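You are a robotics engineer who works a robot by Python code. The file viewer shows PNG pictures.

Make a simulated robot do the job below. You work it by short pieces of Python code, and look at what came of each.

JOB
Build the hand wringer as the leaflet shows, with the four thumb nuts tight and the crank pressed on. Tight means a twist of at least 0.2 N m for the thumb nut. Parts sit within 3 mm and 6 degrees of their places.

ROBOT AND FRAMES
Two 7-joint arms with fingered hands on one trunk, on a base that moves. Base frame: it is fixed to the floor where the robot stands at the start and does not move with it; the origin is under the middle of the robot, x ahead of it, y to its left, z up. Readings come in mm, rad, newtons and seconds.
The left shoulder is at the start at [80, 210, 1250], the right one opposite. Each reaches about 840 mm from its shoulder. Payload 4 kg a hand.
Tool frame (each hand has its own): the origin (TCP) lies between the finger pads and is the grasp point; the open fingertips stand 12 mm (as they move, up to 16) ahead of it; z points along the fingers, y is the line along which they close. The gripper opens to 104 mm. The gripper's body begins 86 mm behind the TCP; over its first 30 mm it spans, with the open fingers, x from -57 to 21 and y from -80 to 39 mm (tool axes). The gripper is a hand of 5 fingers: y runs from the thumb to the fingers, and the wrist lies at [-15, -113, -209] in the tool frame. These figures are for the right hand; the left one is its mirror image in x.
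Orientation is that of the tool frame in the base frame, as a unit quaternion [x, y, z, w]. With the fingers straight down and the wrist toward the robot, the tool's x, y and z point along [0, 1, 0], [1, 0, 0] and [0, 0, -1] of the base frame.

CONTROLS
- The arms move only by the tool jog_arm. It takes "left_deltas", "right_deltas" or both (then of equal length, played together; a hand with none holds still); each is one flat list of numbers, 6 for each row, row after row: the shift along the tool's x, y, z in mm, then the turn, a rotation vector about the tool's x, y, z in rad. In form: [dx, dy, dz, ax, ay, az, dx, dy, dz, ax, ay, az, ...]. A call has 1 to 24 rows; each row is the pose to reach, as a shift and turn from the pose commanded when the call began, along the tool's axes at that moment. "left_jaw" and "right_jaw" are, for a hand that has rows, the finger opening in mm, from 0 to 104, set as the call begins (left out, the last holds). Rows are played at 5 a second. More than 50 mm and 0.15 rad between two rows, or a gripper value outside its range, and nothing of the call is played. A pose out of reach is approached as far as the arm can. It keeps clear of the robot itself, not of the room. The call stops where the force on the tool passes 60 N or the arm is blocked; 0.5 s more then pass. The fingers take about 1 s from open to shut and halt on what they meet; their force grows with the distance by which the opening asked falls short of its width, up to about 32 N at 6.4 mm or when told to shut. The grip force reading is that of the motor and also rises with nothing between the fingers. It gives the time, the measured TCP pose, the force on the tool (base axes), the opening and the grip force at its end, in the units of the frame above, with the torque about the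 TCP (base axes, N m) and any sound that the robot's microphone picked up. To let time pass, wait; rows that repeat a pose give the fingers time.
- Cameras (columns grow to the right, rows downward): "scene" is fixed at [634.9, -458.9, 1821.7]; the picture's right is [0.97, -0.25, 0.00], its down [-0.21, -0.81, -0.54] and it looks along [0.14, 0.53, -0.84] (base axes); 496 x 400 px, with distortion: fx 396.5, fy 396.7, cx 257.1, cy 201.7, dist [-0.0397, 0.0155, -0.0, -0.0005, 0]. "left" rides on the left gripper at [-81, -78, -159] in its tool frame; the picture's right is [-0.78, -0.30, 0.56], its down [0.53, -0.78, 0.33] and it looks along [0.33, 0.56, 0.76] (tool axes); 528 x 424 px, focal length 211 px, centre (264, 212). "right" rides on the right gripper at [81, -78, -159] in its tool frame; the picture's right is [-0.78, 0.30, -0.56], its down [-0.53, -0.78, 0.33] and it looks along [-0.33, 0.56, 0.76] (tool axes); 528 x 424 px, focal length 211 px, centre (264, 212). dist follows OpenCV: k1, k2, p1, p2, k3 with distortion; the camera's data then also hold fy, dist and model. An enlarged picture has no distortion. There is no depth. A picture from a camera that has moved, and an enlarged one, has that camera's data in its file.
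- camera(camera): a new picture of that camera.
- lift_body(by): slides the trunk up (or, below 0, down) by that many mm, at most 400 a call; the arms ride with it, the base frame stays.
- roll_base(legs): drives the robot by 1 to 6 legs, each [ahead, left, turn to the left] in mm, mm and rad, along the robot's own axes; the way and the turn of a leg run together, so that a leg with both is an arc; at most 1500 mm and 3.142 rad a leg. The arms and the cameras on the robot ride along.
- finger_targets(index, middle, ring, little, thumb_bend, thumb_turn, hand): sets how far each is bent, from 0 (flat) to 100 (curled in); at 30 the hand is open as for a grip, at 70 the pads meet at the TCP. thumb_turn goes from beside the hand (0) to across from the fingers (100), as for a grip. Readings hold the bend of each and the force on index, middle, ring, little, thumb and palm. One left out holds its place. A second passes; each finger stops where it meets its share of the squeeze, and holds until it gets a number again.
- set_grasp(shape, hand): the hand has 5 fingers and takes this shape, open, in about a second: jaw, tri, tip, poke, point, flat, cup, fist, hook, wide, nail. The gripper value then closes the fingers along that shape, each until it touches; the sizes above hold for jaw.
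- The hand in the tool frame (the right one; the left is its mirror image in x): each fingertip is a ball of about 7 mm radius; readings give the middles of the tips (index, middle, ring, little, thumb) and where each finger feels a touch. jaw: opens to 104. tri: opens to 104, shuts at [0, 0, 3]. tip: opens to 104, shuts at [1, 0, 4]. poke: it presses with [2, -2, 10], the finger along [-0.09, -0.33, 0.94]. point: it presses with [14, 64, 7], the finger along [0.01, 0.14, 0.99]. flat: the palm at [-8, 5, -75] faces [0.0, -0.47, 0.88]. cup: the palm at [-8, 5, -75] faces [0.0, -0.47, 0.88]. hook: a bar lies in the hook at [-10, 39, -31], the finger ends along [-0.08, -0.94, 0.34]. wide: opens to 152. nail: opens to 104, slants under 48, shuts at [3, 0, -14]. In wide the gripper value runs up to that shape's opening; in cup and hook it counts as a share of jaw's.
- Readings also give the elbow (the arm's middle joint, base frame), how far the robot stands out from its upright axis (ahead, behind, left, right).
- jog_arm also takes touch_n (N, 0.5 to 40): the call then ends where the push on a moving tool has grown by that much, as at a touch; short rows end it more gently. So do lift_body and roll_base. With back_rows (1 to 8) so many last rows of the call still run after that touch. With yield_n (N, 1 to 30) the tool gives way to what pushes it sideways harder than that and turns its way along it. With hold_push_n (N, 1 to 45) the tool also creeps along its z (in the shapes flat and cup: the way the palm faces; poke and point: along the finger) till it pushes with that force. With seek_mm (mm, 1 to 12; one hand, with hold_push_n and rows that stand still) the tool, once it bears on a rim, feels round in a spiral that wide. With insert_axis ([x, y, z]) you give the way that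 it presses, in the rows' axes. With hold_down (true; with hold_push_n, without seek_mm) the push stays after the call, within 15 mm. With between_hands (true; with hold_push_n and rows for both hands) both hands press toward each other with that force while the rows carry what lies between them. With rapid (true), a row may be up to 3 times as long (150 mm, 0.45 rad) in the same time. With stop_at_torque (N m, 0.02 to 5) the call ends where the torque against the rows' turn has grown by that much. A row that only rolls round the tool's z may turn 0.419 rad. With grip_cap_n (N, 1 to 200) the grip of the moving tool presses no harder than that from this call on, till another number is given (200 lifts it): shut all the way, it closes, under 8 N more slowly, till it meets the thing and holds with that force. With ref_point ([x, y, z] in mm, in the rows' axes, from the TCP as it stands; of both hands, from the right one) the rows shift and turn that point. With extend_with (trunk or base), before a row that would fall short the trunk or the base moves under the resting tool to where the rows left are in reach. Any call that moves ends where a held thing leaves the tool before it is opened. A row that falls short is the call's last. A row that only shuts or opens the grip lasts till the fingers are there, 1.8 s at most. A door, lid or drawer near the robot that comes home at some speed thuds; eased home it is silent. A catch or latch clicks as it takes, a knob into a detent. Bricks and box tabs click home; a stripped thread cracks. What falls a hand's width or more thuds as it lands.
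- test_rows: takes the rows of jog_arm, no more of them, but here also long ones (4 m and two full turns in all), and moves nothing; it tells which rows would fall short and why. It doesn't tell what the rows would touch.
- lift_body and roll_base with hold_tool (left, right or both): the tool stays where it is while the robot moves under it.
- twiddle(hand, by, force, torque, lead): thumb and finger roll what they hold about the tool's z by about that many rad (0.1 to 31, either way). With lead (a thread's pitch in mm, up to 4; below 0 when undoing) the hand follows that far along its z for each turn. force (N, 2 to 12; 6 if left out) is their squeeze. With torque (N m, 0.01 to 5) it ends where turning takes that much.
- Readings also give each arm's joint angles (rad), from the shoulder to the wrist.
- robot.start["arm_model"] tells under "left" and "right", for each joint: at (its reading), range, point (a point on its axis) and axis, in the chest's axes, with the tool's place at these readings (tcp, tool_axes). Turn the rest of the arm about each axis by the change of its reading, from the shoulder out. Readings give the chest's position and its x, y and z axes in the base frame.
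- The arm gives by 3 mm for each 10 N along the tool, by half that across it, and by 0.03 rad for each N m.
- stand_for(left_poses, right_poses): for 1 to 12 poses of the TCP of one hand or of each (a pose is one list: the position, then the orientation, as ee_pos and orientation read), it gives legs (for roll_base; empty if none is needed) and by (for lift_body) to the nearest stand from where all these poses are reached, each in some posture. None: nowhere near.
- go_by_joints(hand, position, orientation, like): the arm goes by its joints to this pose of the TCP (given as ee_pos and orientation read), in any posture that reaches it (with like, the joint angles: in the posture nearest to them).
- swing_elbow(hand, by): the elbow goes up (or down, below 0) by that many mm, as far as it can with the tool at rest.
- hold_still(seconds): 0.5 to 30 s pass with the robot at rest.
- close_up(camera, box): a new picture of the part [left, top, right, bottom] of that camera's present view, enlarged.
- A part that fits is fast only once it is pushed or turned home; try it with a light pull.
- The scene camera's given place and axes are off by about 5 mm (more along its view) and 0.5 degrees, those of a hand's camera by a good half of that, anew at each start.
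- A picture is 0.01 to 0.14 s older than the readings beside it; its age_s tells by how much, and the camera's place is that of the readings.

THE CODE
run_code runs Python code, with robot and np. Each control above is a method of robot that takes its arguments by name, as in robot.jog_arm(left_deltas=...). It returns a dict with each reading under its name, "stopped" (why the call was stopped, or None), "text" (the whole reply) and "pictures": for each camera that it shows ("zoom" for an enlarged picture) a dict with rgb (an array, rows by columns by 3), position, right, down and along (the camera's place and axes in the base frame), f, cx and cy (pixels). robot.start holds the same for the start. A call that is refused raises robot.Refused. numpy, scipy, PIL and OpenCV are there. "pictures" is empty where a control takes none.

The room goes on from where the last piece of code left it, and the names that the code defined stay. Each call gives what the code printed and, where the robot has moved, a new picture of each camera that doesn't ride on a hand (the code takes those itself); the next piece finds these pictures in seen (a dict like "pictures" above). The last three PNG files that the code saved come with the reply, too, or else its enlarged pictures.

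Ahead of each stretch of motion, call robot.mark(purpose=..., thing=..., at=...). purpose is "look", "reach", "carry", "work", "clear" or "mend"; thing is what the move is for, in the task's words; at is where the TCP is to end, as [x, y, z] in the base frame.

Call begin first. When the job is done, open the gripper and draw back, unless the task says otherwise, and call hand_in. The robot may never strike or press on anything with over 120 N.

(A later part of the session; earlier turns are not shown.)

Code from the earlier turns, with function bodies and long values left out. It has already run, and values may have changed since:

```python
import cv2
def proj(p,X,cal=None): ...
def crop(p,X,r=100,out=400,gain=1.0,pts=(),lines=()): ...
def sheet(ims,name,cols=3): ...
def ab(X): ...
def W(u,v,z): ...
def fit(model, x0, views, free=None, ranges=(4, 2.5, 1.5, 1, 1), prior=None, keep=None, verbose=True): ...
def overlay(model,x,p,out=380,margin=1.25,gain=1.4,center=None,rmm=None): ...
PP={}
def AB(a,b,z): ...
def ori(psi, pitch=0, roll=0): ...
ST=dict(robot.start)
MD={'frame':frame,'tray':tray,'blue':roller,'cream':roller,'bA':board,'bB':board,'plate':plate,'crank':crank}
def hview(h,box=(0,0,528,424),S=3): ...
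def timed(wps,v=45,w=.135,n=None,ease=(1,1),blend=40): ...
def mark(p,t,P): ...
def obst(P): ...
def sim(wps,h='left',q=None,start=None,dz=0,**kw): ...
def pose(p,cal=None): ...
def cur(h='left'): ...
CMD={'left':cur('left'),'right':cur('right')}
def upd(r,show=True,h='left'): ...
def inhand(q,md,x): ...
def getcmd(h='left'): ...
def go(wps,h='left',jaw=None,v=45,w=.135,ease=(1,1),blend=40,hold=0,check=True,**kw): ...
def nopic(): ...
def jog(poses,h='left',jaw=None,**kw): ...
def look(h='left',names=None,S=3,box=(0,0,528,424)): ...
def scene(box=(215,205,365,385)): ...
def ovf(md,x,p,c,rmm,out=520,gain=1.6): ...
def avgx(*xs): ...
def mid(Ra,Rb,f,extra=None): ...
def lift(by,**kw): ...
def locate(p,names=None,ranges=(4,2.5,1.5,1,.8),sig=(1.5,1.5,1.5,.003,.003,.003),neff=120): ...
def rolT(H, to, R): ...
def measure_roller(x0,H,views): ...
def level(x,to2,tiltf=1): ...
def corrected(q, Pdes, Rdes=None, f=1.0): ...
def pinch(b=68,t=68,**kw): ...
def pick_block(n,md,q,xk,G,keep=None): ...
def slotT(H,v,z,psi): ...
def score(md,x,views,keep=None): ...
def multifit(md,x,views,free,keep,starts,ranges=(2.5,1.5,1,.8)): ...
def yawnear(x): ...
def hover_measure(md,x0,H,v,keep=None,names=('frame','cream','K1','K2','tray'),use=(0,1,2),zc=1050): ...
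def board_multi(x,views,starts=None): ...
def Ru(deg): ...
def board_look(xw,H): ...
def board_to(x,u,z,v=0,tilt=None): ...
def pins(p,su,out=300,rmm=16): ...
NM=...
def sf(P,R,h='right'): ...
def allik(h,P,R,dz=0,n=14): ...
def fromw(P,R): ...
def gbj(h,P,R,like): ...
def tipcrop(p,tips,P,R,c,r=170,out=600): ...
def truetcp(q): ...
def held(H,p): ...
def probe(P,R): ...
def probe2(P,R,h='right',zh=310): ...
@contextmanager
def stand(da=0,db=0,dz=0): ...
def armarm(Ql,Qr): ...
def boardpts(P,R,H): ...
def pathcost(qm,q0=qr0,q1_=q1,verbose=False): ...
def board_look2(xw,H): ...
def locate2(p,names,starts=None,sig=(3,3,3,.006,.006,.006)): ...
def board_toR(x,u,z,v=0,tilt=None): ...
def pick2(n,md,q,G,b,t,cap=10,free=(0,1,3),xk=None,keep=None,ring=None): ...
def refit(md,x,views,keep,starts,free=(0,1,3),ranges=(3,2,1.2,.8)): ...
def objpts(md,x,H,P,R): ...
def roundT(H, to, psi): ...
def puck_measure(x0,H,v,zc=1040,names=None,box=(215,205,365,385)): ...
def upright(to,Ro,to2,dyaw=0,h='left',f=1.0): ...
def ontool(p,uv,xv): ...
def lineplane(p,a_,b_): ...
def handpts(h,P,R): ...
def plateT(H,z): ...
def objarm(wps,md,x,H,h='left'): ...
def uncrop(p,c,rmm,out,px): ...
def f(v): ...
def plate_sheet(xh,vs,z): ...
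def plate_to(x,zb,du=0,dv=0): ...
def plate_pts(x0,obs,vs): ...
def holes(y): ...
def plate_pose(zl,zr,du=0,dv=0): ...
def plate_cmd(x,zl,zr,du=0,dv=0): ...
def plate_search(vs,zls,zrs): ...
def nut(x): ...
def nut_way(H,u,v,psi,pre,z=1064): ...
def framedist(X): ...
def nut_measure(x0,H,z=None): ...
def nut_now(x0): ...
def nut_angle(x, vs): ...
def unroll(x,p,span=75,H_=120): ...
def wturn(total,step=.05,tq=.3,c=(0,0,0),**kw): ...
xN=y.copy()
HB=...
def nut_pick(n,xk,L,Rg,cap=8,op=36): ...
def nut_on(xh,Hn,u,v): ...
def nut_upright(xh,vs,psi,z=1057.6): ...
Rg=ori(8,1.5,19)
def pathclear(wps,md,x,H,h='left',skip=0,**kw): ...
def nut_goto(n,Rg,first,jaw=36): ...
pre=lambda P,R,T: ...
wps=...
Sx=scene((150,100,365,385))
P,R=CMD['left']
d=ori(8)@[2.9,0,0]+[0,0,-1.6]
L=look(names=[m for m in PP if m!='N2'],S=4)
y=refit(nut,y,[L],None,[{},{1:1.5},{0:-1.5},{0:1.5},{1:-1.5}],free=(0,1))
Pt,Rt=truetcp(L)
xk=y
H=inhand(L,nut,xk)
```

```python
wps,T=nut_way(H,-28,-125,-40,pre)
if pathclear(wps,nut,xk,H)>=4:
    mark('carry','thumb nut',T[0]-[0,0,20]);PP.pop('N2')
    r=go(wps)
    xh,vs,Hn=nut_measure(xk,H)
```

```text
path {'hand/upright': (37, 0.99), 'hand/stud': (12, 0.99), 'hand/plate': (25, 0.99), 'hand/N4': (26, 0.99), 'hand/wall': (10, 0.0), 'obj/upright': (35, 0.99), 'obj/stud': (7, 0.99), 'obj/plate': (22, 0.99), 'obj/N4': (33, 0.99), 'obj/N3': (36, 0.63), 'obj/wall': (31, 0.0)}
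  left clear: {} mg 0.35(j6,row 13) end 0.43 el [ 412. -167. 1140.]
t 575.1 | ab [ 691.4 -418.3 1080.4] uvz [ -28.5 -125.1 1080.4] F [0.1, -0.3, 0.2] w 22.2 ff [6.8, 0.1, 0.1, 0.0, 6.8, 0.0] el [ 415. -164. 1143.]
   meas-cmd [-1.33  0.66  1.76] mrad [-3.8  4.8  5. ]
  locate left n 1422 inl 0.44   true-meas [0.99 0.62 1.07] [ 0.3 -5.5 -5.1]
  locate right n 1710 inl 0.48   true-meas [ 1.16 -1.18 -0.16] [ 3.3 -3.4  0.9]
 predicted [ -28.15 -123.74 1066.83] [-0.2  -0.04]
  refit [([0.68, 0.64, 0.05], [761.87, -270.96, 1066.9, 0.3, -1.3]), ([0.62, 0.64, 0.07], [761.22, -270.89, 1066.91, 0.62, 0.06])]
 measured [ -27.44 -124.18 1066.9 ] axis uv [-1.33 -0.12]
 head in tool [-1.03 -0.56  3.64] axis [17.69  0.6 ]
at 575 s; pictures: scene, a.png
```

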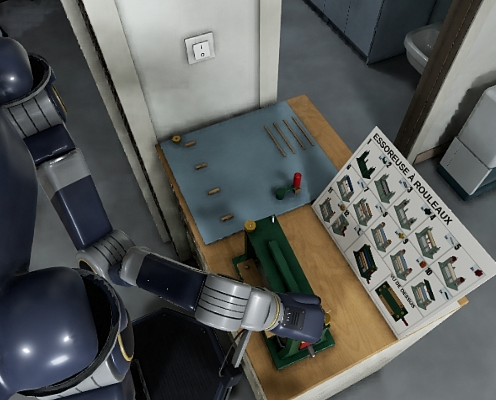

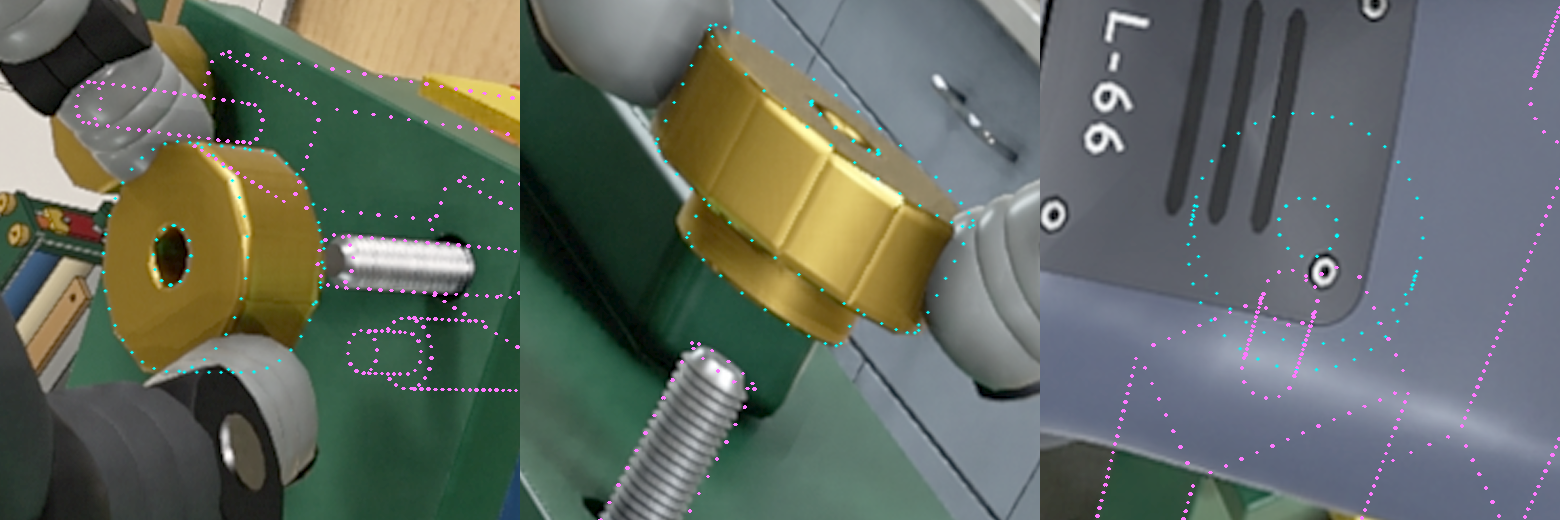

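```python
xh,vs,Hn=nut_on(xh,Hn,-28,-125)
```

```text
t 576.4 | ab [ 689.8 -420.  1072.8] uvz [ -30.1 -126.9 1072.8] F [0.3, -0.2, -0.4] w 22.2 ff [6.8, 0.0, 0.1, 0.0, 6.9, 0.0] el [ 411. -162. 1140.]
  locate left n 1409 inl 0.46   true-meas [1.82 1.5  1.05] [ 0.1 -5.8 -5.2]
  locate right n 1721 inl 0.49   true-meas [ 1.25 -1.24 -0.19] [ 3.1 -5.2  0.8]
 predicted [ -28.05 -125.21 1059.28] [ 0.29 -1.32]
  refit [([0.66, 0.66, 0.04], [761.25, -272.0, 1059.19, -0.08, -0.69]), ([0.67, 0.66, 0.03], [761.31, -272.0, 1059.19, -0.08, -0.85])]
 measured [ -28.2  -125.12 1059.19] axis uv [-0.67  0.18]
 head in tool [-0.96 -0.66  3.76] axis [18.28  0.97]
t 579.2 | ab [ 691.6 -420.2 1057.4] uvz [ -28.2 -127.  1057.4] F [-1.5, 0.3, 0.7] w 22.3 ff [6.9, 0.0, 0.1, 0.0, 7.1, 0.1] el [ 409. -156. 1137.]
  > stopped in row 10 (left hand): the force on the tool changed by as much as was asked; the commanded pose now lies on the row's line, as far along as the tool got
  locate left n 1386 inl 0.42   true-meas [0.79 1.14 0.63] [ 0.9 -4.4 -3.4]
  locate right n 1695 inl 0.49   true-meas [ 1.16 -1.14 -0.29] [ 3.4 -5.4  0.6]
 predicted [ -27.37 -125.44 1043.37] [ 0.04 -0.7 ]
  refit [([0.7, 0.65, 0.17], [760.78, -272.28, 1044.35, 0.16, -0.62]), ([0.7, 0.64, 0.17], [760.65, -272.34, 1044.39, 0.21, -0.44])]
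 measured [ -28.7  -125.33 1044.35] axis uv [-0.63 -0.07]
 head in tool [-1.31 -1.74  2.57] axis [18.21  1.1 ]
at 579 s; pictures: scene, a.png
```

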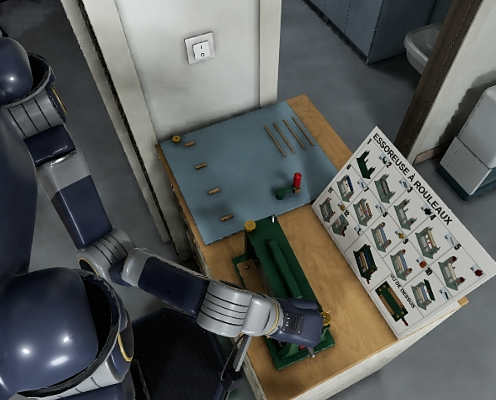

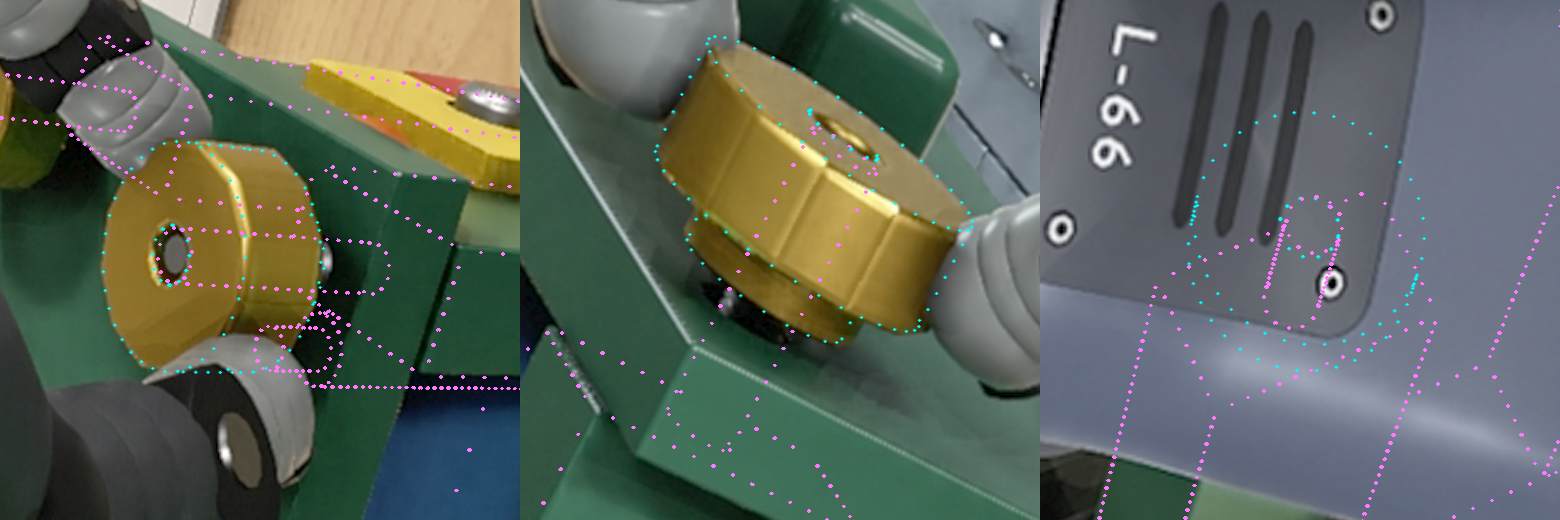

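```python
nut_upright(xh,vs,-40,1058.2)
r=robot.twiddle(hand='left',by=13,force=10,torque=.3,lead=1.0);upd(r);CMD['left']=getcmd('left')
xh,vs,Hn=nut_now(xh)
```

```text
t 582.0 | ab [ 691.  -419.1 1056.4] uvz [ -28.9 -125.9 1056.4] F [0.7, -0.1, -0.3] w 29.6 ff [0.1, 0.1, 0.1, 0.1, 0.0, 0.1] el [ 415. -148. 1129.]
  locate left n 1066 inl 0.41   true-meas [0.2  1.63 0.25] [ 1.3 -3.9 -2.1]
 head in tool [-1.01  0.35  1.52] [-0.21 -0.1 ]
t 626.7 | ab [ 690.6 -419.  1055.3] uvz [ -29.3 -125.9 1055.3] F [-0.5, 0.4, -0.3] w 30.5 ff [0.0, 0.0, 0.0, 0.0, 0.0, 0.1] el [ 415. -148. 1129.]
  > fingers rolled: 13.038
  > strokes: 21
  locate right n 1686 inl 0.48   true-meas [ 1.14 -1.22 -0.18] [ 3.2 -5.2  0.6]
  locate left n 1070 inl 0.40   true-meas [0.83 1.67 0.59] [-0.2 -5.4  1.9]
  refit [([0.74, 0.66, 0.61], [761.24, -272.07, 1041.36, 0.01, -1.0]), ([0.74, 0.66, 0.6], [761.21, -272.06, 1041.36, 0.05, -0.91])]
 measured [ -28.22 -125.18 1041.36] axis uv [-1.    0.12]
 head in tool [-0.77  0.38  3.75] axis [-0.28 -0.65]
at 627 s; pictures: scene, a.png
```

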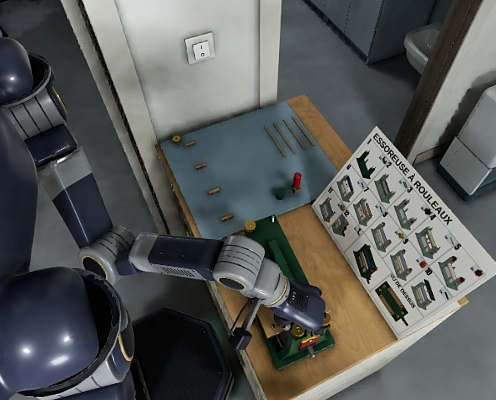

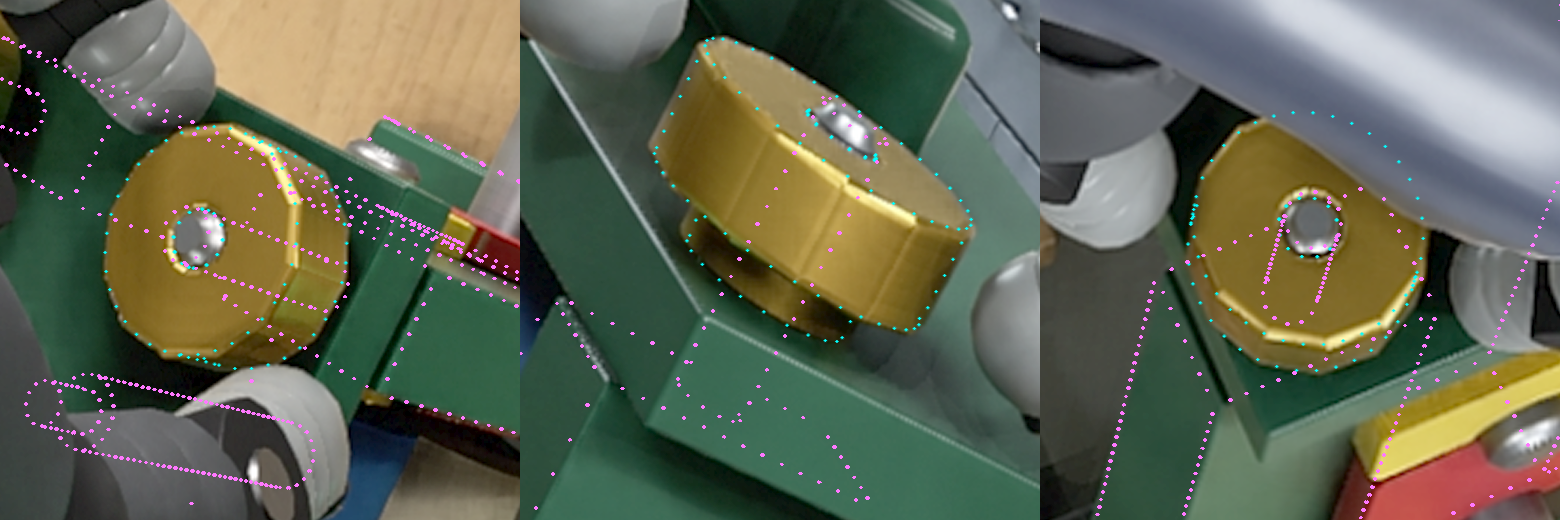

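```python
PP['N2']=xh.copy();MD['N2']=nut;NM.append('N2')
def nut_goto(n,Rg,first,jaw=36,run=True):
    x=PP[n];G=(np.r_[x[:2],879.8]-Rg@[0,0,3.7],Rg);Hv=(G[0]+AB(0,-12,48),Rg);P,R=CMD['left']
    wps=first+[(Hv[0]+AB(15,-90,100),Rg,60),Hv]
    print('wall gap',round(358-ab(HB@Rg.T+G[0])[:,1].max(),1));Q=sim(wps+[G]);print(np.round(Q[-1],2))
    if pathclear(wps,None,None,None,skip=18)<3 or not run: print('NOT RUN');return None
    mark('reach','thumb nut',G[0]);r=go(wps,jaw=jaw)
    if r is None: return None
    names=[m for m in PP];L=look(names=names,S=4);Sx=scene((150,100,365,385))
    x0=np.r_[x[:2],868.8,xN[3:6],0,0,xN[8:]];xk=fit(nut,x0,[L,Sx],free=[0,1],ranges=(2.5,1.5,1,.7));print(ab(xk[:3]),ST['left_joint angles'])
    sheet([overlay(nut,xk,L,520,1.8),overlay(nut,xk,Sx,520,1.8),crop(L,xk[:3]+[0,0,30],420,520,1.3)],'b.png');return L,xk
P,R=CMD['left']
for psi,ro in ((8,19),(18,22),(28,25)):
    Rg=ori(psi,1.5,ro);nut_goto('N1',Rg,[(P+[0,0,55],R,26),(W(-20,100,1115),mid(R,Rg,.5),60)],run=False)
nopic()
```

```text
wall gap 10.7
  left clear: {'wrist/wall': (34, 21)} mg 0.25(j6,row 7) end 0.66 el [ 284.  130. 1103.]
[-0.84 -0.49  1.23  1.6   0.34 -0.71 -0.32]
  path {'hand/upright': (39, 0.03), 'hand/stud': (17, 0.03), 'hand/plate': (26, 0.03), 'hand/N4': (26, 0.03), 'hand/N3': (38, 0.37), 'hand/N2': (12, 0.03), 'hand/wall': (22, 0.99)}
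NOT RUN
wall gap 12.6
  left clear: {} mg 0.22(j6,row 8) end 0.72 el [ 295.  119. 1095.]
[-0.84 -0.43  1.18  1.62 -0.   -0.78  0.03]
  path {'hand/upright': (39, 0.03), 'hand/stud': (17, 0.03), 'hand/plate': (26, 0.03), 'hand/N4': (26, 0.03), 'hand/N3': (38, 0.37), 'hand/N2': (12, 0.03), 'hand/wall': (23, 0.99)}
NOT RUN
wall gap 15.2
  left clear: {} mg 0.19(j6,row 8) end 0.84 el [ 318.   95. 1081.]
[-0.86 -0.31  1.2   1.6  -0.28 -0.9   0.23]
  path {'hand/upright': (39, 0.03), 'hand/stud': (17, 0.03), 'hand/plate': (26, 0.03), 'hand/N4': (26, 0.03), 'hand/N3': (38, 0.37), 'hand/N2': (12, 0.03), 'hand/wall': (25, 0.99)}
NOT RUN
at 627 s; pictures: x.png
```

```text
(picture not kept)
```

```python
Rg=ori(12,1.5,20)
L,xk=nut_goto('N1',Rg,[(P+[0,0,55],R,26),(W(-20,100,1115),mid(R,Rg,.5),60)])
```

```text
wall gap 11.2
  left clear: {'wrist/wall': (41, 21)} mg 0.24(j6,row 8) end 0.68 el [ 287.  127. 1101.]
[-0.84 -0.47  1.21  1.61  0.2  -0.73 -0.17]
  path {'hand/upright': (39, 0.03), 'hand/stud': (17, 0.03), 'hand/plate': (26, 0.03), 'hand/N4': (26, 0.03), 'hand/N3': (38, 0.37), 'hand/N2': (12, 0.03), 'hand/wall': (22, 0.99)}
  left clear: {} mg 0.24(j6,row 8) end 0.66 el [ 283.  129. 1103.]
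t 632.0 | ab [672.9 300.7 930.9] uvz [-92.2 591.3 930.9] F [0.0, 0.2, 0.0] w 38.6 ff [0.0, 0.0, 0.0, 0.1, 0.0, 0.0] el [ 283.  119. 1101.]
   meas-cmd [ 0.79  0.51 -0.4 ] mrad [-1.7 -0.  -4.9]
  locate left n 99 inl 0.61   true-meas [-0.09  0.6  -1.06] [ 1.3 -0.1  0.4]
fit [595.87, 440.57, 868.8, 12.33, 16.04, 3.2, 0.0, 0.0, 10.72, 7.25] med 0.17
[671.74 312.93 868.8 ] [-0.808, -0.459, 1.225, 1.775, 0.208, -0.89, -0.194]
at 632 s; pictures: scene, b.png
```

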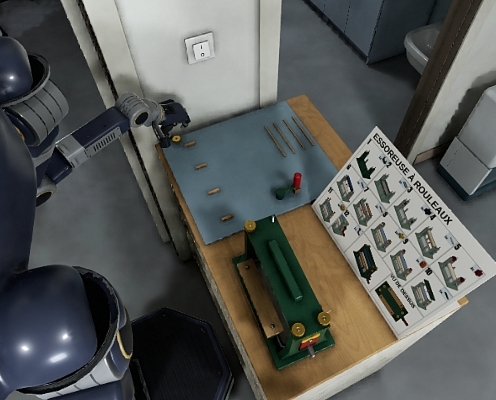

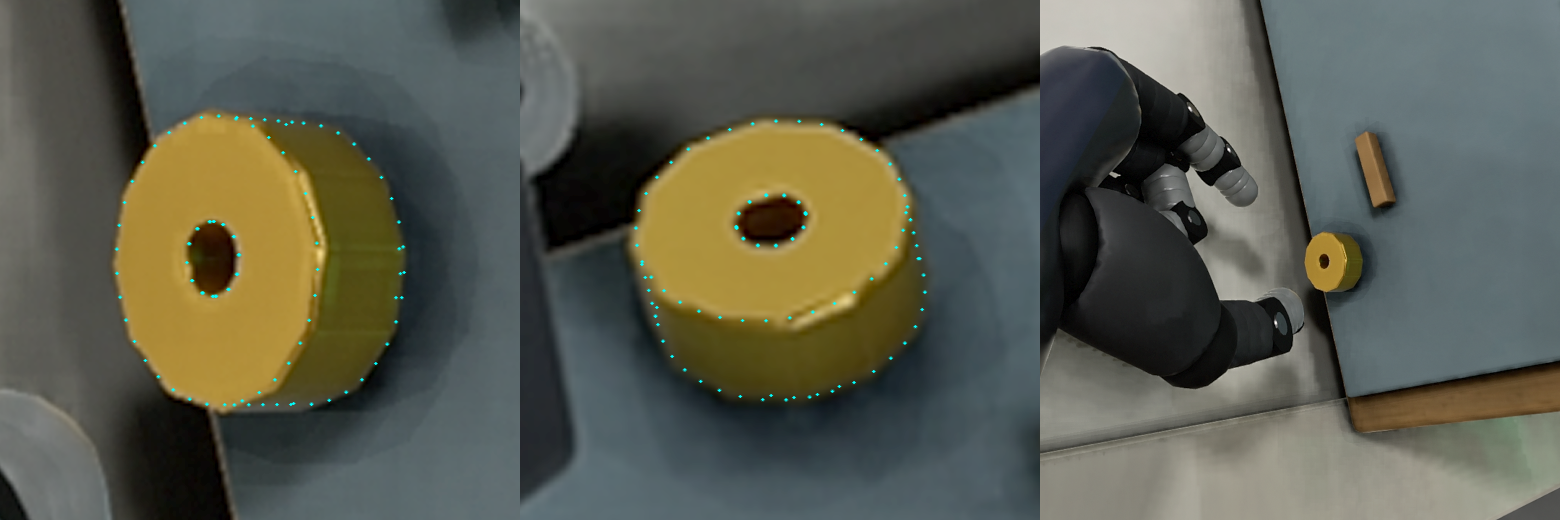

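```python
L,xk,H=nut_pick('N1',xk,L,Rg)
Pt,Rt=truetcp(L)
for i in (0,4):
    for nm,p in (('touch',ST['left_touch'][i]),('tip',ST['left_fingertips'][i])):
        d_=Pt+Rt@np.array(p)-xk[:3];print(i,nm,'tool-xy',np.round((ori(12).T@d_)[:2],1),'r %.1f below top %.1f'%(np.hypot(*d_[:2]),xk[4]-d_[2]))
pre=lambda P,R,T:[(P+AB(0,-18,50),R,25),(AB(740,110,1070),mid(R,T[1],.5),70)]
for psi in (-15,-40,-55):
    wps,T=nut_way(H,28,125,psi,pre);Q=sim(wps+[(T[0]-[0,0,24],T[1]),(T[0]-[0,0,24],ori(psi))]);print(psi,np.round(Q[-1],2));c=pathclear(wps+[(T[0]-[0,0,21],T[1])],None,xk,H)
```

```text
t 634.4 | ab [671.1 310.3 884.8] uvz [-94.6 600.8 884.8] F [-0.5, 0.0, -0.5] w 38.6 ff [0.0, 0.0, 0.1, 0.0, 0.0, 0.0] el [ 284.  121. 1100.]
   meas-cmd [-0.09 -0.8   0.59] mrad [-1.7 -0.  -4.9]
  locate left n 95 inl 0.60   true-meas [ 0.3   0.2  -0.26] [0.7 2.7 0. ]
  head centre in tool [0.29 0.51 5.43]
t 635.7 | ab [672.5 311.2 884.4] uvz [-93.3 601.7 884.4] F [0.4, -0.7, 0.2] w 25.7 ff [1.6, 0.0, 0.0, 0.0, 1.5, 0.0] el [ 285.  123. 1098.]
   [0.4, 17.6, 3.8] [0.2, -19.9, 2.3] [[1.4, 12.6, 3.9], None, None, None, [-0.3, -12.4, 4.0]]
Traceback (most recent call last):
  File "code186", line 11, in nut_pick
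    L=look(names=[m for m in names if m!=n],S=4);x=refit(nut,x,[L],None,[{},{0:1.5},{0:-1.5},{1:1.5},{1:-1.5}],free=(0,1));H=inhand(L,nut,x)
  File "code38", line 15, in look
    v=hview(h,box,S);q=locate(v,names)
                       ~~~~~~^^^^^^^^^
  File "code55", line 9, in locate
    setp(v);idx,m,nr,w,sc=edge_search(q,X,T,rg)
                          ~~~~~~~~~~~^^^^^^^^^^
  File "code18", line 25, in edge_search
    q=(uv[idx,None]+ss[None,:,None]*nr[idx,None]+o*tg[idx,None]).astype(np.float32);prof=prof+cv2.remap(g,q[...,0],q[...,1],cv2.INTER_LINEAR)/3
                                                                                              ~~~~~~~~~^^^^^^^^^^^^^^^^^^^^^^^^^^^^^^^^^^^^^^
cv2.error: OpenCV(4.12.0) /io/opencv/modules/imgproc/src/imgwarp.cpp:1703: error: (-215:Assertion failed) !_map1.empty() in function 'remap'
at 636 s; pictures: scene, 5270_zoom.png, 5271_zoom.png, 5272_zoom.png
```

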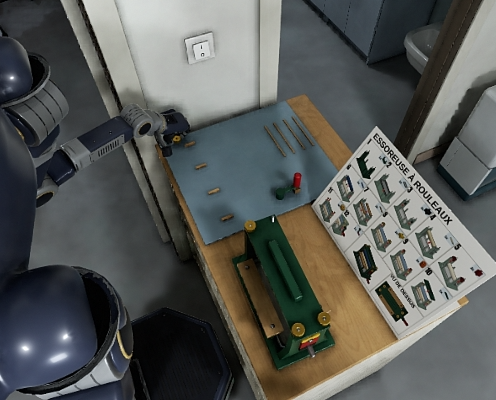

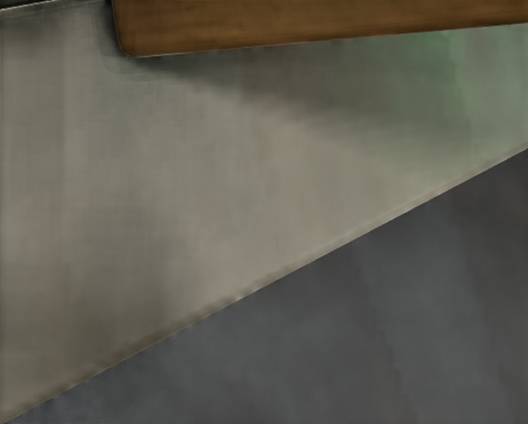

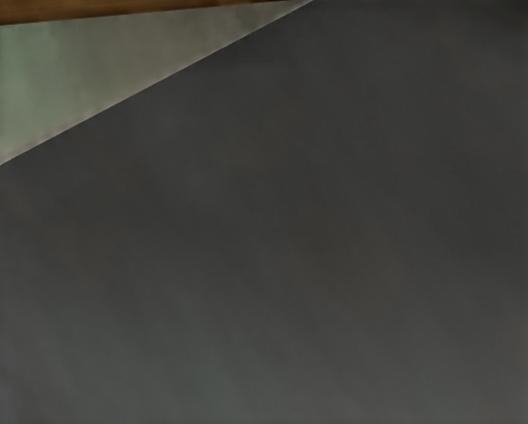

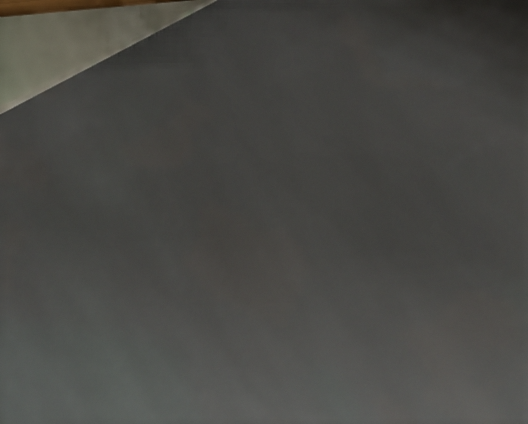

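```python
L=hview('left',(0,0,528,424),4)
xk=refit(nut,xk,[L],None,[{},{0:1.5},{0:-1.5},{1:1.5},{1:-1.5}],free=(0,1));H=inhand(L,nut,xk);print(H[0]+H[1]@[0,0,10.7])
Pt,Rt=truetcp(L)
for i in (0,4):
    for nm,p in (('touch',ST['left_touch'][i]),('tip',ST['left_fingertips'][i])):
        d_=Pt+Rt@np.array(p)-xk[:3];print(i,nm,'tool-xy',np.round((ori(12).T@d_)[:2],1),'r %.1f below top %.1f'%(np.hypot(*d_[:2]),xk[4]-d_[2]))
pre=lambda P,R,T:[(P+AB(0,-18,50),R,25),(AB(740,110,1070),mid(R,T[1],.5),70)]
for psi in (-15,-40,-55):
    wps,T=nut_way(H,28,125,psi,pre);Q=sim(wps+[(T[0]-[0,0,24],T[1]),(T[0]-[0,0,24],ori(psi))]);print(psi,np.round(Q[-1],2));c=pathclear(wps+[(T[0]-[0,0,21],T[1])],None,xk,H)
sheet([overlay(nut,xk,L,520,1.8)],'a.png')
```

```text
refit [([0.78], [596.3, 441.74]), ([0.78], [596.29, 441.74])]
[0.19 0.43 4.4 ]
0 touch tool-xy [ 0.9 12.1] r 12.2 below top 4.2
0 tip tool-xy [-0.1 17.1] r 17.1 below top 4.3
4 touch tool-xy [ -0.5 -12.8] r 12.8 below top 5.4
4 tip tool-xy [ -0.6 -20.4] r 20.4 below top 3.9
  left clear: {} mg 0.39(j4,row 7) end 0.49 el [ 406. -109. 1100.]
-15 [-1.38  0.53  1.05  1.87 -0.44 -1.45 -0.12]
  path {'hand/upright': (17, 0.99), 'hand/stud': (5, 0.99), 'hand/plate': (5, 0.99), 'hand/N3': (10, 0.99), 'hand/wall': (12, 0.0)}
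  left clear: {} mg 0.15(j1,row 8) end 0.44 el [ 429. -123. 1110.]
   SHORT 52.69023400056123
-40 [-1.25  0.59  1.11  1.84 -0.15 -1.56 -0.68]
  path {'hand/upright': (17, 0.99), 'hand/stud': (4, 0.96), 'hand/plate': (5, 0.99), 'hand/N3': (14, 0.99), 'hand/wall': (12, 0.0)}
  left clear: {} mg -0.74(j1,row 13) end -0.65 el [ 598.  205. 1225.]
   SHORT 46.68307113402079
-55 [-2.51 -1.08  1.58  1.78  0.98 -1.03  0.2 ]
  path {'hand/upright': (17, 0.99), 'hand/stud': (4, 0.99), 'hand/plate': (4, 0.99), 'hand/N3': (20, 0.99), 'hand/wall': (12, 0.0)}
at 636 s; pictures: a.png
```

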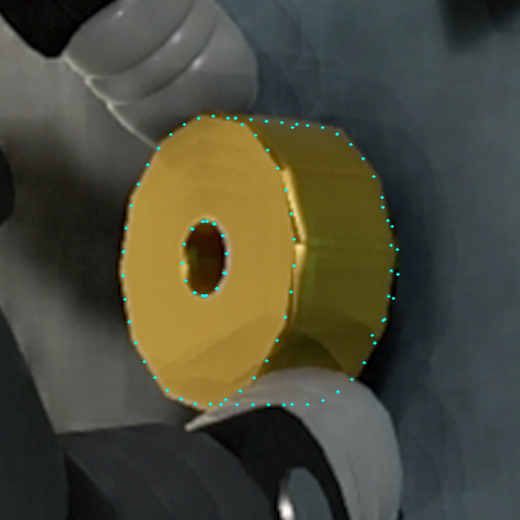

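```python
wps,T=nut_way(H,28,125,-15,pre)
if pathclear(wps,nut,xk,H)>=4:
    mark('carry','thumb nut',T[0]-[0,0,20]);PP.pop('N1')
    jog([CMD['left']]);print(ST['left_finger forces'])
    if ST['left_finger forces'][0]>3:
        r=go(wps);print(ST['left_joint angles'])
        xh,vs,Hn=nut_measure(xk,H)
```

```text
path {'hand/upright': (38, 0.99), 'hand/stud': (14, 0.99), 'hand/plate': (26, 0.99), 'hand/N3': (21, 0.99), 'hand/wall': (12, 0.0), 'obj/upright': (35, 0.99), 'obj/stud': (7, 0.99), 'obj/plate': (22, 0.99), 'obj/N3': (34, 0.99), 'obj/wall': (30, 0.0)}
t 636.4 | ab [672.4 311.4 884.2] uvz [-93.4 601.9 884.2] F [0.6, 0.3, -0.8] w 25.8 ff [5.9, 0.0, 0.1, 0.0, 6.0, 0.0] el [ 285.  123. 1098.]
[5.9, 0.0, 0.1, 0.0, 6.0, 0.0]
  left clear: {} mg 0.39(j4,row 7) end 0.44 el [ 401. -117. 1105.]
t 640.8 | ab [ 764.9 -172.9 1079.6] uvz [  29.4  124.4 1079.6] F [0.2, -0.2, -1.2] w 23.5 ff [5.8, 0.1, 0.0, 0.0, 6.0, 0.0] el [ 402. -111. 1106.]
   meas-cmd [2.11 1.24 0.79] mrad [-1.1 -0.7  1.1]
[-1.398, 0.553, 0.826, 1.794, -0.829, -1.473, -0.073]
  locate left n 622 inl 0.48   true-meas [-0.67  0.55  0.27] [-3.8 -3.9 -0.4]
  locate right n 1787 inl 0.49   true-meas [ 0.75 -0.9  -0.16] [ 3.1 -5.7  0.6]
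 predicted [  29.73  126.49 1065.06] [-0.28 -0.26]
  refit [([0.72, 0.48, 0.32], [783.91, -15.87, 1065.11, -1.89, 1.13]), ([0.72, 0.48, 0.32], [783.89, -15.86, 1065.11, -1.83, 1.23])]
 measured [  29.43  125.47 1065.11] axis uv [1.38 1.71]
 head in tool [-0.49  0.58  4.07] axis [21.15  2.7 ]
at 641 s; pictures: scene, a.png
```

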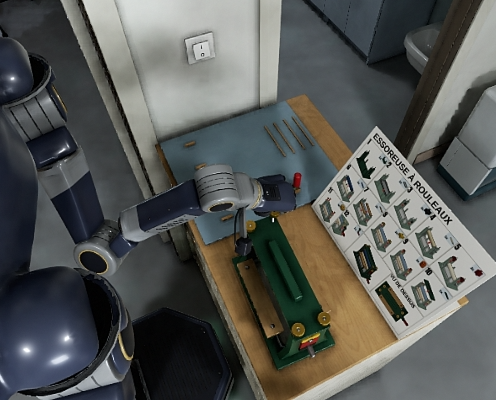

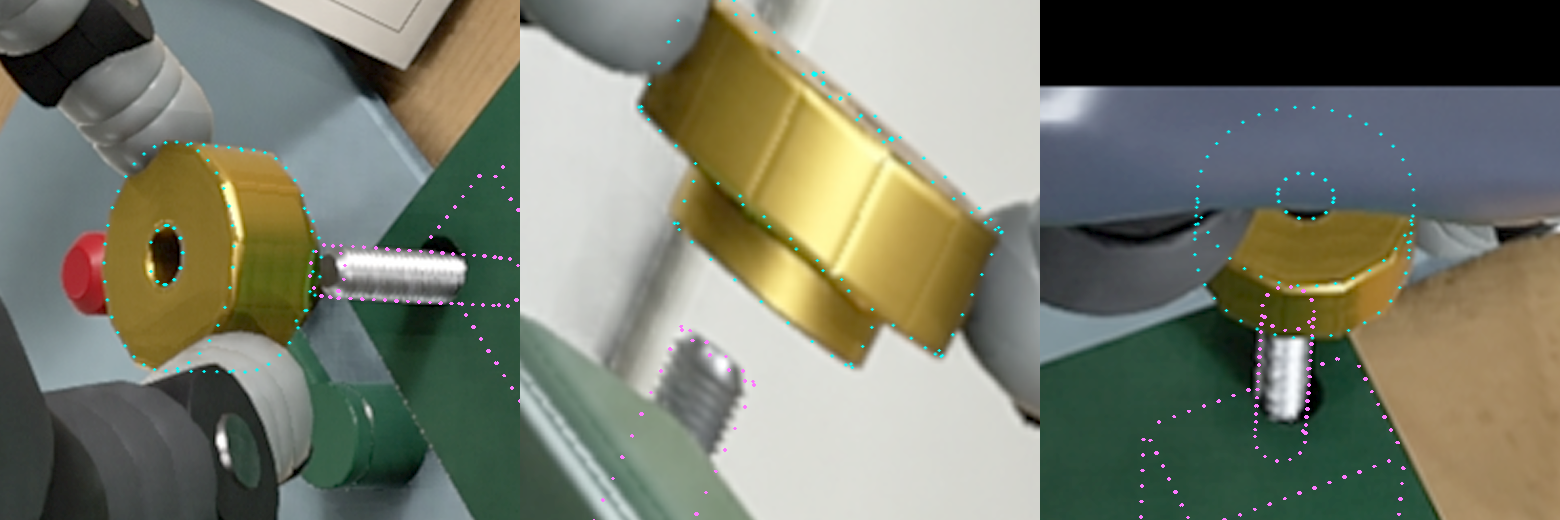

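```python
xh,vs,Hn=nut_on(xh,Hn,27.8,124.6)
```

```text
t 641.6 | ab [ 761.  -173.2 1075.7] uvz [  25.5  123.8 1075.7] F [-0.2, -0.3, -0.1] w 23.5 ff [5.8, 0.0, 0.0, 0.0, 5.8, 0.1] el [ 397. -105. 1102.]
  locate left n 607 inl 0.49   true-meas [ 0.34  0.51 -0.86] [ 1.3 -5.8 -1.9]
  locate right n 1786 inl 0.48   true-meas [ 0.71 -0.87 -0.06] [ 2.9 -5.5  0.4]
 predicted [  26.82  125.24 1060.12] [0.27 0.21]
  refit [([0.75, 0.56, 0.17], [781.36, -16.31, 1060.13, 0.26, 0.37]), ([0.75, 0.56, 0.17], [781.36, -16.3, 1060.13, 0.25, 0.38])]
 measured [  26.84  125.39 1060.13] axis uv [ 0.33 -0.3 ]
 head in tool [-0.35  0.6   4.12] axis [21.17  2.85]
t 642.4 | ab [ 762.6 -175.1 1075.4] uvz [  27.3  122.1 1075.4] F [-0.5, 0.3, -1.1] w 23.5 ff [5.9, 0.0, 0.1, 0.0, 5.9, 0.0] el [ 399. -109. 1102.]
  locate left n 609 inl 0.49   true-meas [-0.6   1.73  0.05] [ 0.9 -5.1 -1.6]
  locate right n 1791 inl 0.49   true-meas [ 0.75 -0.96 -0.05] [ 2.9 -5.5  0.4]
 predicted [  27.84  124.96 1060.74] [0.24 0.41]
  refit [([0.75, 0.58, 0.17], [782.35, -16.64, 1060.73, 0.23, 0.47]), ([0.74, 0.59, 0.17], [782.35, -16.64, 1060.73, 0.23, 0.47])]
 measured [  27.77  124.92 1060.73] axis uv [ 0.43 -0.29]
 head in tool [-0.4   0.56  4.1 ] axis [21.17  2.91]
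t 645.2 | ab [ 762.4 -174.2 1058.5] uvz [  27.   122.9 1058.5] F [-0.9, 2.6, 0.9] w 22.5 ff [5.4, 0.0, 0.1, 0.1, 6.5, 0.1] el [ 397.  -95. 1097.]
  > stopped in row 10 (left hand): the force on the tool changed by as much as was asked; the commanded pose now lies on the row's line, as far along as the tool got
  locate left n 618 inl 0.48   true-meas [0.05 0.2  0.59] [ 2.8 -4.8 -0.3]
  locate right n 1792 inl 0.48   true-meas [ 0.78 -0.92 -0.07] [ 2.9 -5.6  0.6]
 predicted [  27.92  124.22 1044.38] [0.34 0.49]
  refit [([0.73, 0.52, 0.16], [782.37, -17.19, 1044.33, -0.09, -0.59]), ([0.72, 0.52, 0.16], [782.36, -17.2, 1044.34, -0.09, -0.59])]
 measured [  27.71  124.37 1044.33] axis uv [-0.57  0.17]
 head in tool [-0.24  0.12  4.2 ] axis [21.53  1.81]
at 645 s; pictures: scene, a.png
```

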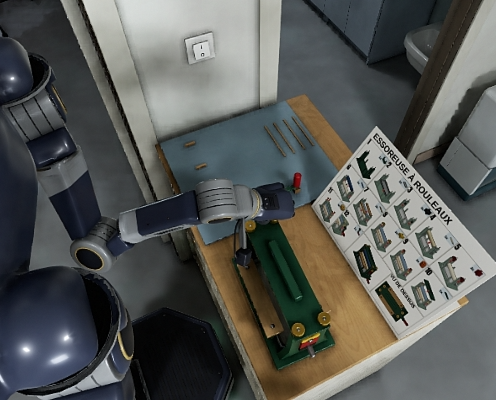

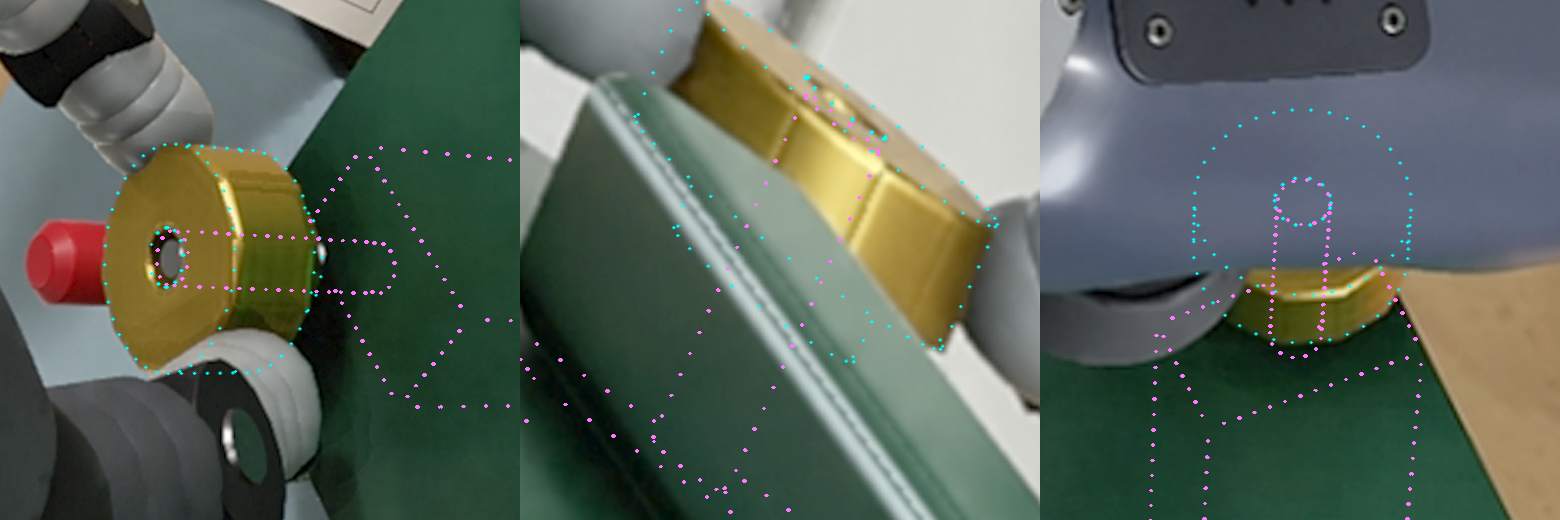

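```python
nut_upright(xh,vs,-25,1058.4)
r=robot.twiddle(hand='left',by=13,force=10,torque=.3,lead=1.0);upd(r);CMD['left']=getcmd('left')
xh,vs,Hn=nut_now(xh)
```

```text
t 647.1 | ab [ 762.8 -174.3 1057.2] uvz [  27.4  122.9 1057.2] F [0.2, -0.4, -0.2] w 33.3 ff [0.0, 0.0, 0.0, 0.1, 0.0, 0.0] el [ 416.  -98. 1100.]
  locate left n 967 inl 0.47   true-meas [0.63 1.28 1.09] [-1.9 -5.5 -0. ]
 head in tool [ 0.1  -0.67  3.16] [-0.09 -0.36]
t 691.0 | ab [ 762.9 -174.9 1056.2] uvz [  27.5  122.3 1056.2] F [-0.7, -0.1, -0.1] w 32.9 ff [0.1, 0.0, 0.1, 0.0, 0.1, 0.0] el [ 417. -101. 1097.]
  > fingers rolled: 13.003
  > strokes: 21
  locate right n 1798 inl 0.48   true-meas [ 0.83 -0.9  -0.19] [ 3.2 -5.6  0.6]
  locate left n 957 inl 0.49   true-meas [0.17 1.92 0.65] [-2.2 -4.8  0.9]
  refit [([0.65, 0.44, 0.72], [782.53, -16.97, 1041.34, 0.37, -1.31]), ([0.65, 0.42, 0.72], [782.56, -16.97, 1041.32, 0.35, -1.36])]
 measured [  27.9   124.57 1041.34] axis uv [-1.35 -0.19]
 head in tool [ 0.25 -0.41  4.73] axis [-0.57 -1.01]
at 691 s; pictures: scene, a.png
```

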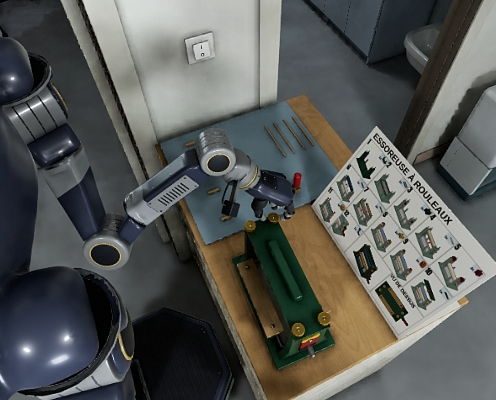

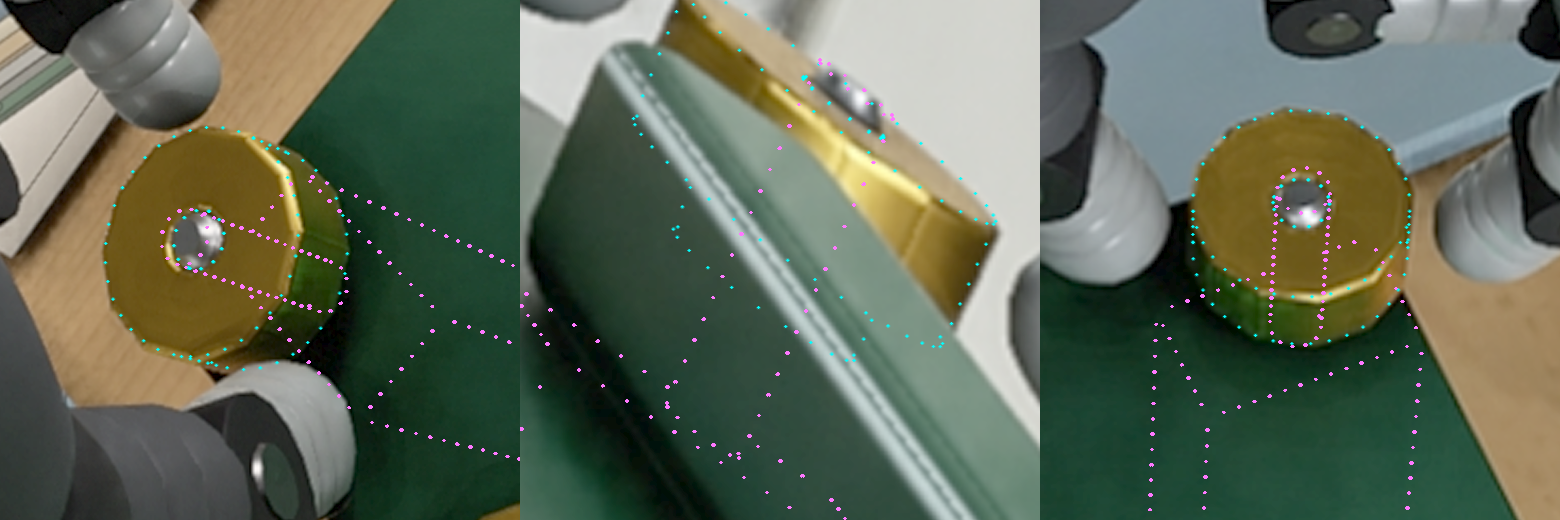

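```python
PP['N1']=xh.copy();MD['N1']=nut;NM.append('N1')
P,R=CMD['left'];Rn=ori(-5,1.5);Pn=np.r_[xh[:2],1086]
mark('work','thumb nut',np.r_[xh[:2],1056])
r=go([(P+[0,0,18],R,8),(Pn,Rn)],v=12)
r=upd(robot.set_grasp(shape='tri',hand='left'));CMD['left']=getcmd('left')
def nut_grip(n,Rn):
    y=PP[n];L=look(names=NM,S=4)
    Pg=corrected(L,np.r_[y[:2],1056.0]-Rn@[0,.5,0],f=.6)
    r=go([(Pg+[0,0,14],Rn,6),(Pg,Rn)],v=8,check=False,jaw=35,touch_n=3)
    if r['stopped']: return None
    L=look(names=NM,S=4);H=inhand(L,nut,y);c=H[0]+H[1]@[0,0,y[4]-5.3];print(' head in tool',c)
    P,R=CMD['left'];d=R@[c[0],(c[1]-.5),(c[2]-4)*.7]
    if np.linalg.norm(d)>1.0: jog([(P+d*.8,R)]);P,R=CMD['left']
    r=jog([(P,R)],jaw=0,grip_cap_n=200);print(ST['left_fingertips'],ST['left_touch'],ST['left_wrist_torque'],cur()[0]-P,ST["left joints allow a turn about the tool's z of"])
    return [look(names=NM,S=4),look('right',NM,6,(0,0,264,212))]
g0=nut_grip('N1',Rn);nopic()
```

```text
left clear: {} mg 0.46(j6,row 2) end 0.49 el [ 412. -121. 1105.]
t 692.8 | ab [ 764.  -172.1 1085.6] uvz [  28.4  125.1 1085.6] F [0.3, 0.2, -0.3] w 33.1 ff [0.0, 0.0, 0.0, 0.0, 0.0, 0.0] el [ 411. -122. 1111.]
   meas-cmd [ 0.42  0.62 -0.45] mrad [ 1.6 -0.6 -3.9]
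t 693.7 | ab [ 764.  -171.8 1085.5] uvz [  28.4  125.4 1085.5] F [0.3, 0.0, -0.3] w 92.5 ff [0.0, 0.0, 0.0, 0.1, 0.0, 0.0] el [ 411. -122. 1111.]
  locate left n 626 inl 0.45   true-meas [ 0.26 -0.28  0.91] [-0.1 -1.4 -0.7]
t 696.0 | ab [ 762.7 -172.  1054.5] uvz [  27.1  125.2 1054.5] F [-0.9, -0.1, -0.2] w 34.5 ff [0.0, 0.0, 0.1, 0.0, 0.0, 0.0] el [ 398.  -99. 1096.]
   meas-cmd [-0.89  0.89 -1.49] mrad [ 1.6 -0.6 -3.9]
  locate left n 615 inl 0.49   true-meas [0.16 0.88 1.29] [-3.8 -1.1 -1.8]
 head in tool [-1.45  0.22  3.68]
t 696.4 | ab [ 762.7 -174.4 1056.3] uvz [  27.3  122.8 1056.3] F [-0.2, 0.1, -0.3] w 34.5 ff [0.1, 0.0, 0.0, 0.1, 0.0, 0.0] el [ 397.  -98. 1097.]
t 698.1 | ab [ 760.6 -173.4 1056.2] uvz [  25.2  123.6 1056.2] F [-1.4, -0.7, 0.1] w 15.2 ff [15.0, 11.1, 0.0, 0.0, 28.6, 0.1] el [ 396.  -99. 1094.]
[[-8.2, 15.2, 4.0], [13.6, 12.9, 2.4], [24.6, -6.9, -61.1], [36.5, -7.5, -67.1], [-1.8, -16.0, 2.3]] [[-5.8, 10.6, 4.0], [11.2, 9.4, 2.5], None, None, [0.5, -11.3, 2.8]] [-0.02, 0.01, -0.04] [-2.49  0.27  0.03] [1.571, -2.967]
  locate left n 613 inl 0.44   true-meas [ 0.86 -0.42  0.19] [ 2.5 -5.5 -2.3]
  locate right n 1848 inl 0.49   true-meas [ 0.72 -0.97 -0.14] [ 3.2 -5.7  0.3]
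at 698 s; pictures: scene, x.png
```

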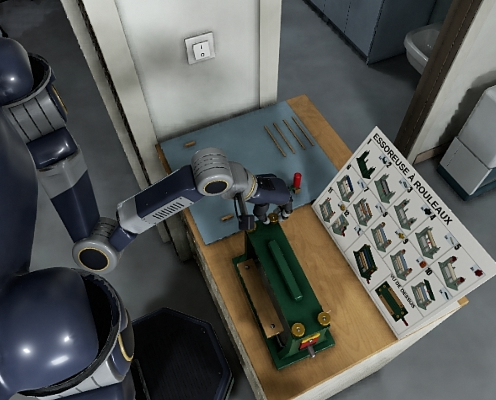

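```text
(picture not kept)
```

```python
def unroll2(x,p,a0,span=70):
    to=x[:3];th=np.radians(a0+np.arange(-span,span+.01,.125));zz=np.linspace(x[4]+1.5,x[4]-x[8]-1,110)
    X=np.stack([12.8*np.cos(th)[None]+0*zz[:,None],12.8*np.sin(th)[None]+0*zz[:,None],zz[:,None]+0*th[None]],-1)+to
    uv=proj(p,X.reshape(-1,3)).reshape(len(zz),len(th),2).astype(np.float32);im=cv2.remap(p['rgb'],uv[...,0],uv[...,1],cv2.INTER_CUBIC);im=np.ascontiguousarray((255*(im/255.)**(1/1.4)).astype(np.uint8))
    for k in range(-60,61,10): cv2.line(im,(int((k+span)*8),0),(int((k+span)*8),10),(255,0,255),1);cv2.putText(im,str(a0+k),(int((k+span)*8)+2,20),0,.4,(255,0,255))
    return im
def facets(n,gs):
    x=PP[n];ims=[]
    for i in (1,0):
        C=pose(gs[0][i])[0]-x[:3];a0=10*round(np.degrees(np.arctan2(C[1],C[0]))/10);ims+=[unroll2(x,g[i],a0) for g in gs]
    sheet(ims,'a.png',1)
views2=lambda:[look(names=NM,S=4),look('right',NM,6,(0,0,264,212))]
r=wturn(.36,.04,.32);gs=[g0,views2()];facets('N1',gs)
```

```text
t 700.2 | ab [ 760.6 -173.9 1056.2] uvz [  25.2  123.1 1056.2] F [-2.7, -1.9, 0.2] w 13.6 ff [24.8, 28.6, 0.0, 0.0, 30.3, 0.0] el [ 408.  -92. 1092.]
  torque [-0.01, 0.0, 0.04] turned [ 0.   -0.01  0.36] off [-2.39 -0.23  0.03] [[-7.3, 10.3, 3.2], [6.1, 13.0, 4.7], None, None, [0.9, -10.9, 2.3]] [[-9.9, 11.3, 2.8], [8.0, 15.9, 4.1], [24.8, -4.5, -65.6], [37.2, -6.5, -70.7], [1.3, -16.1, 2.0]]
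  locate left n 1049 inl 0.46   true-meas [ 0.13  0.43 -0.02] [-1.6 -6.3  2.3]
  locate right n 1842 inl 0.48   true-meas [ 0.69 -1.05 -0.06] [ 3.2 -5.8  0.4]
at 700 s; pictures: scene, a.png
```

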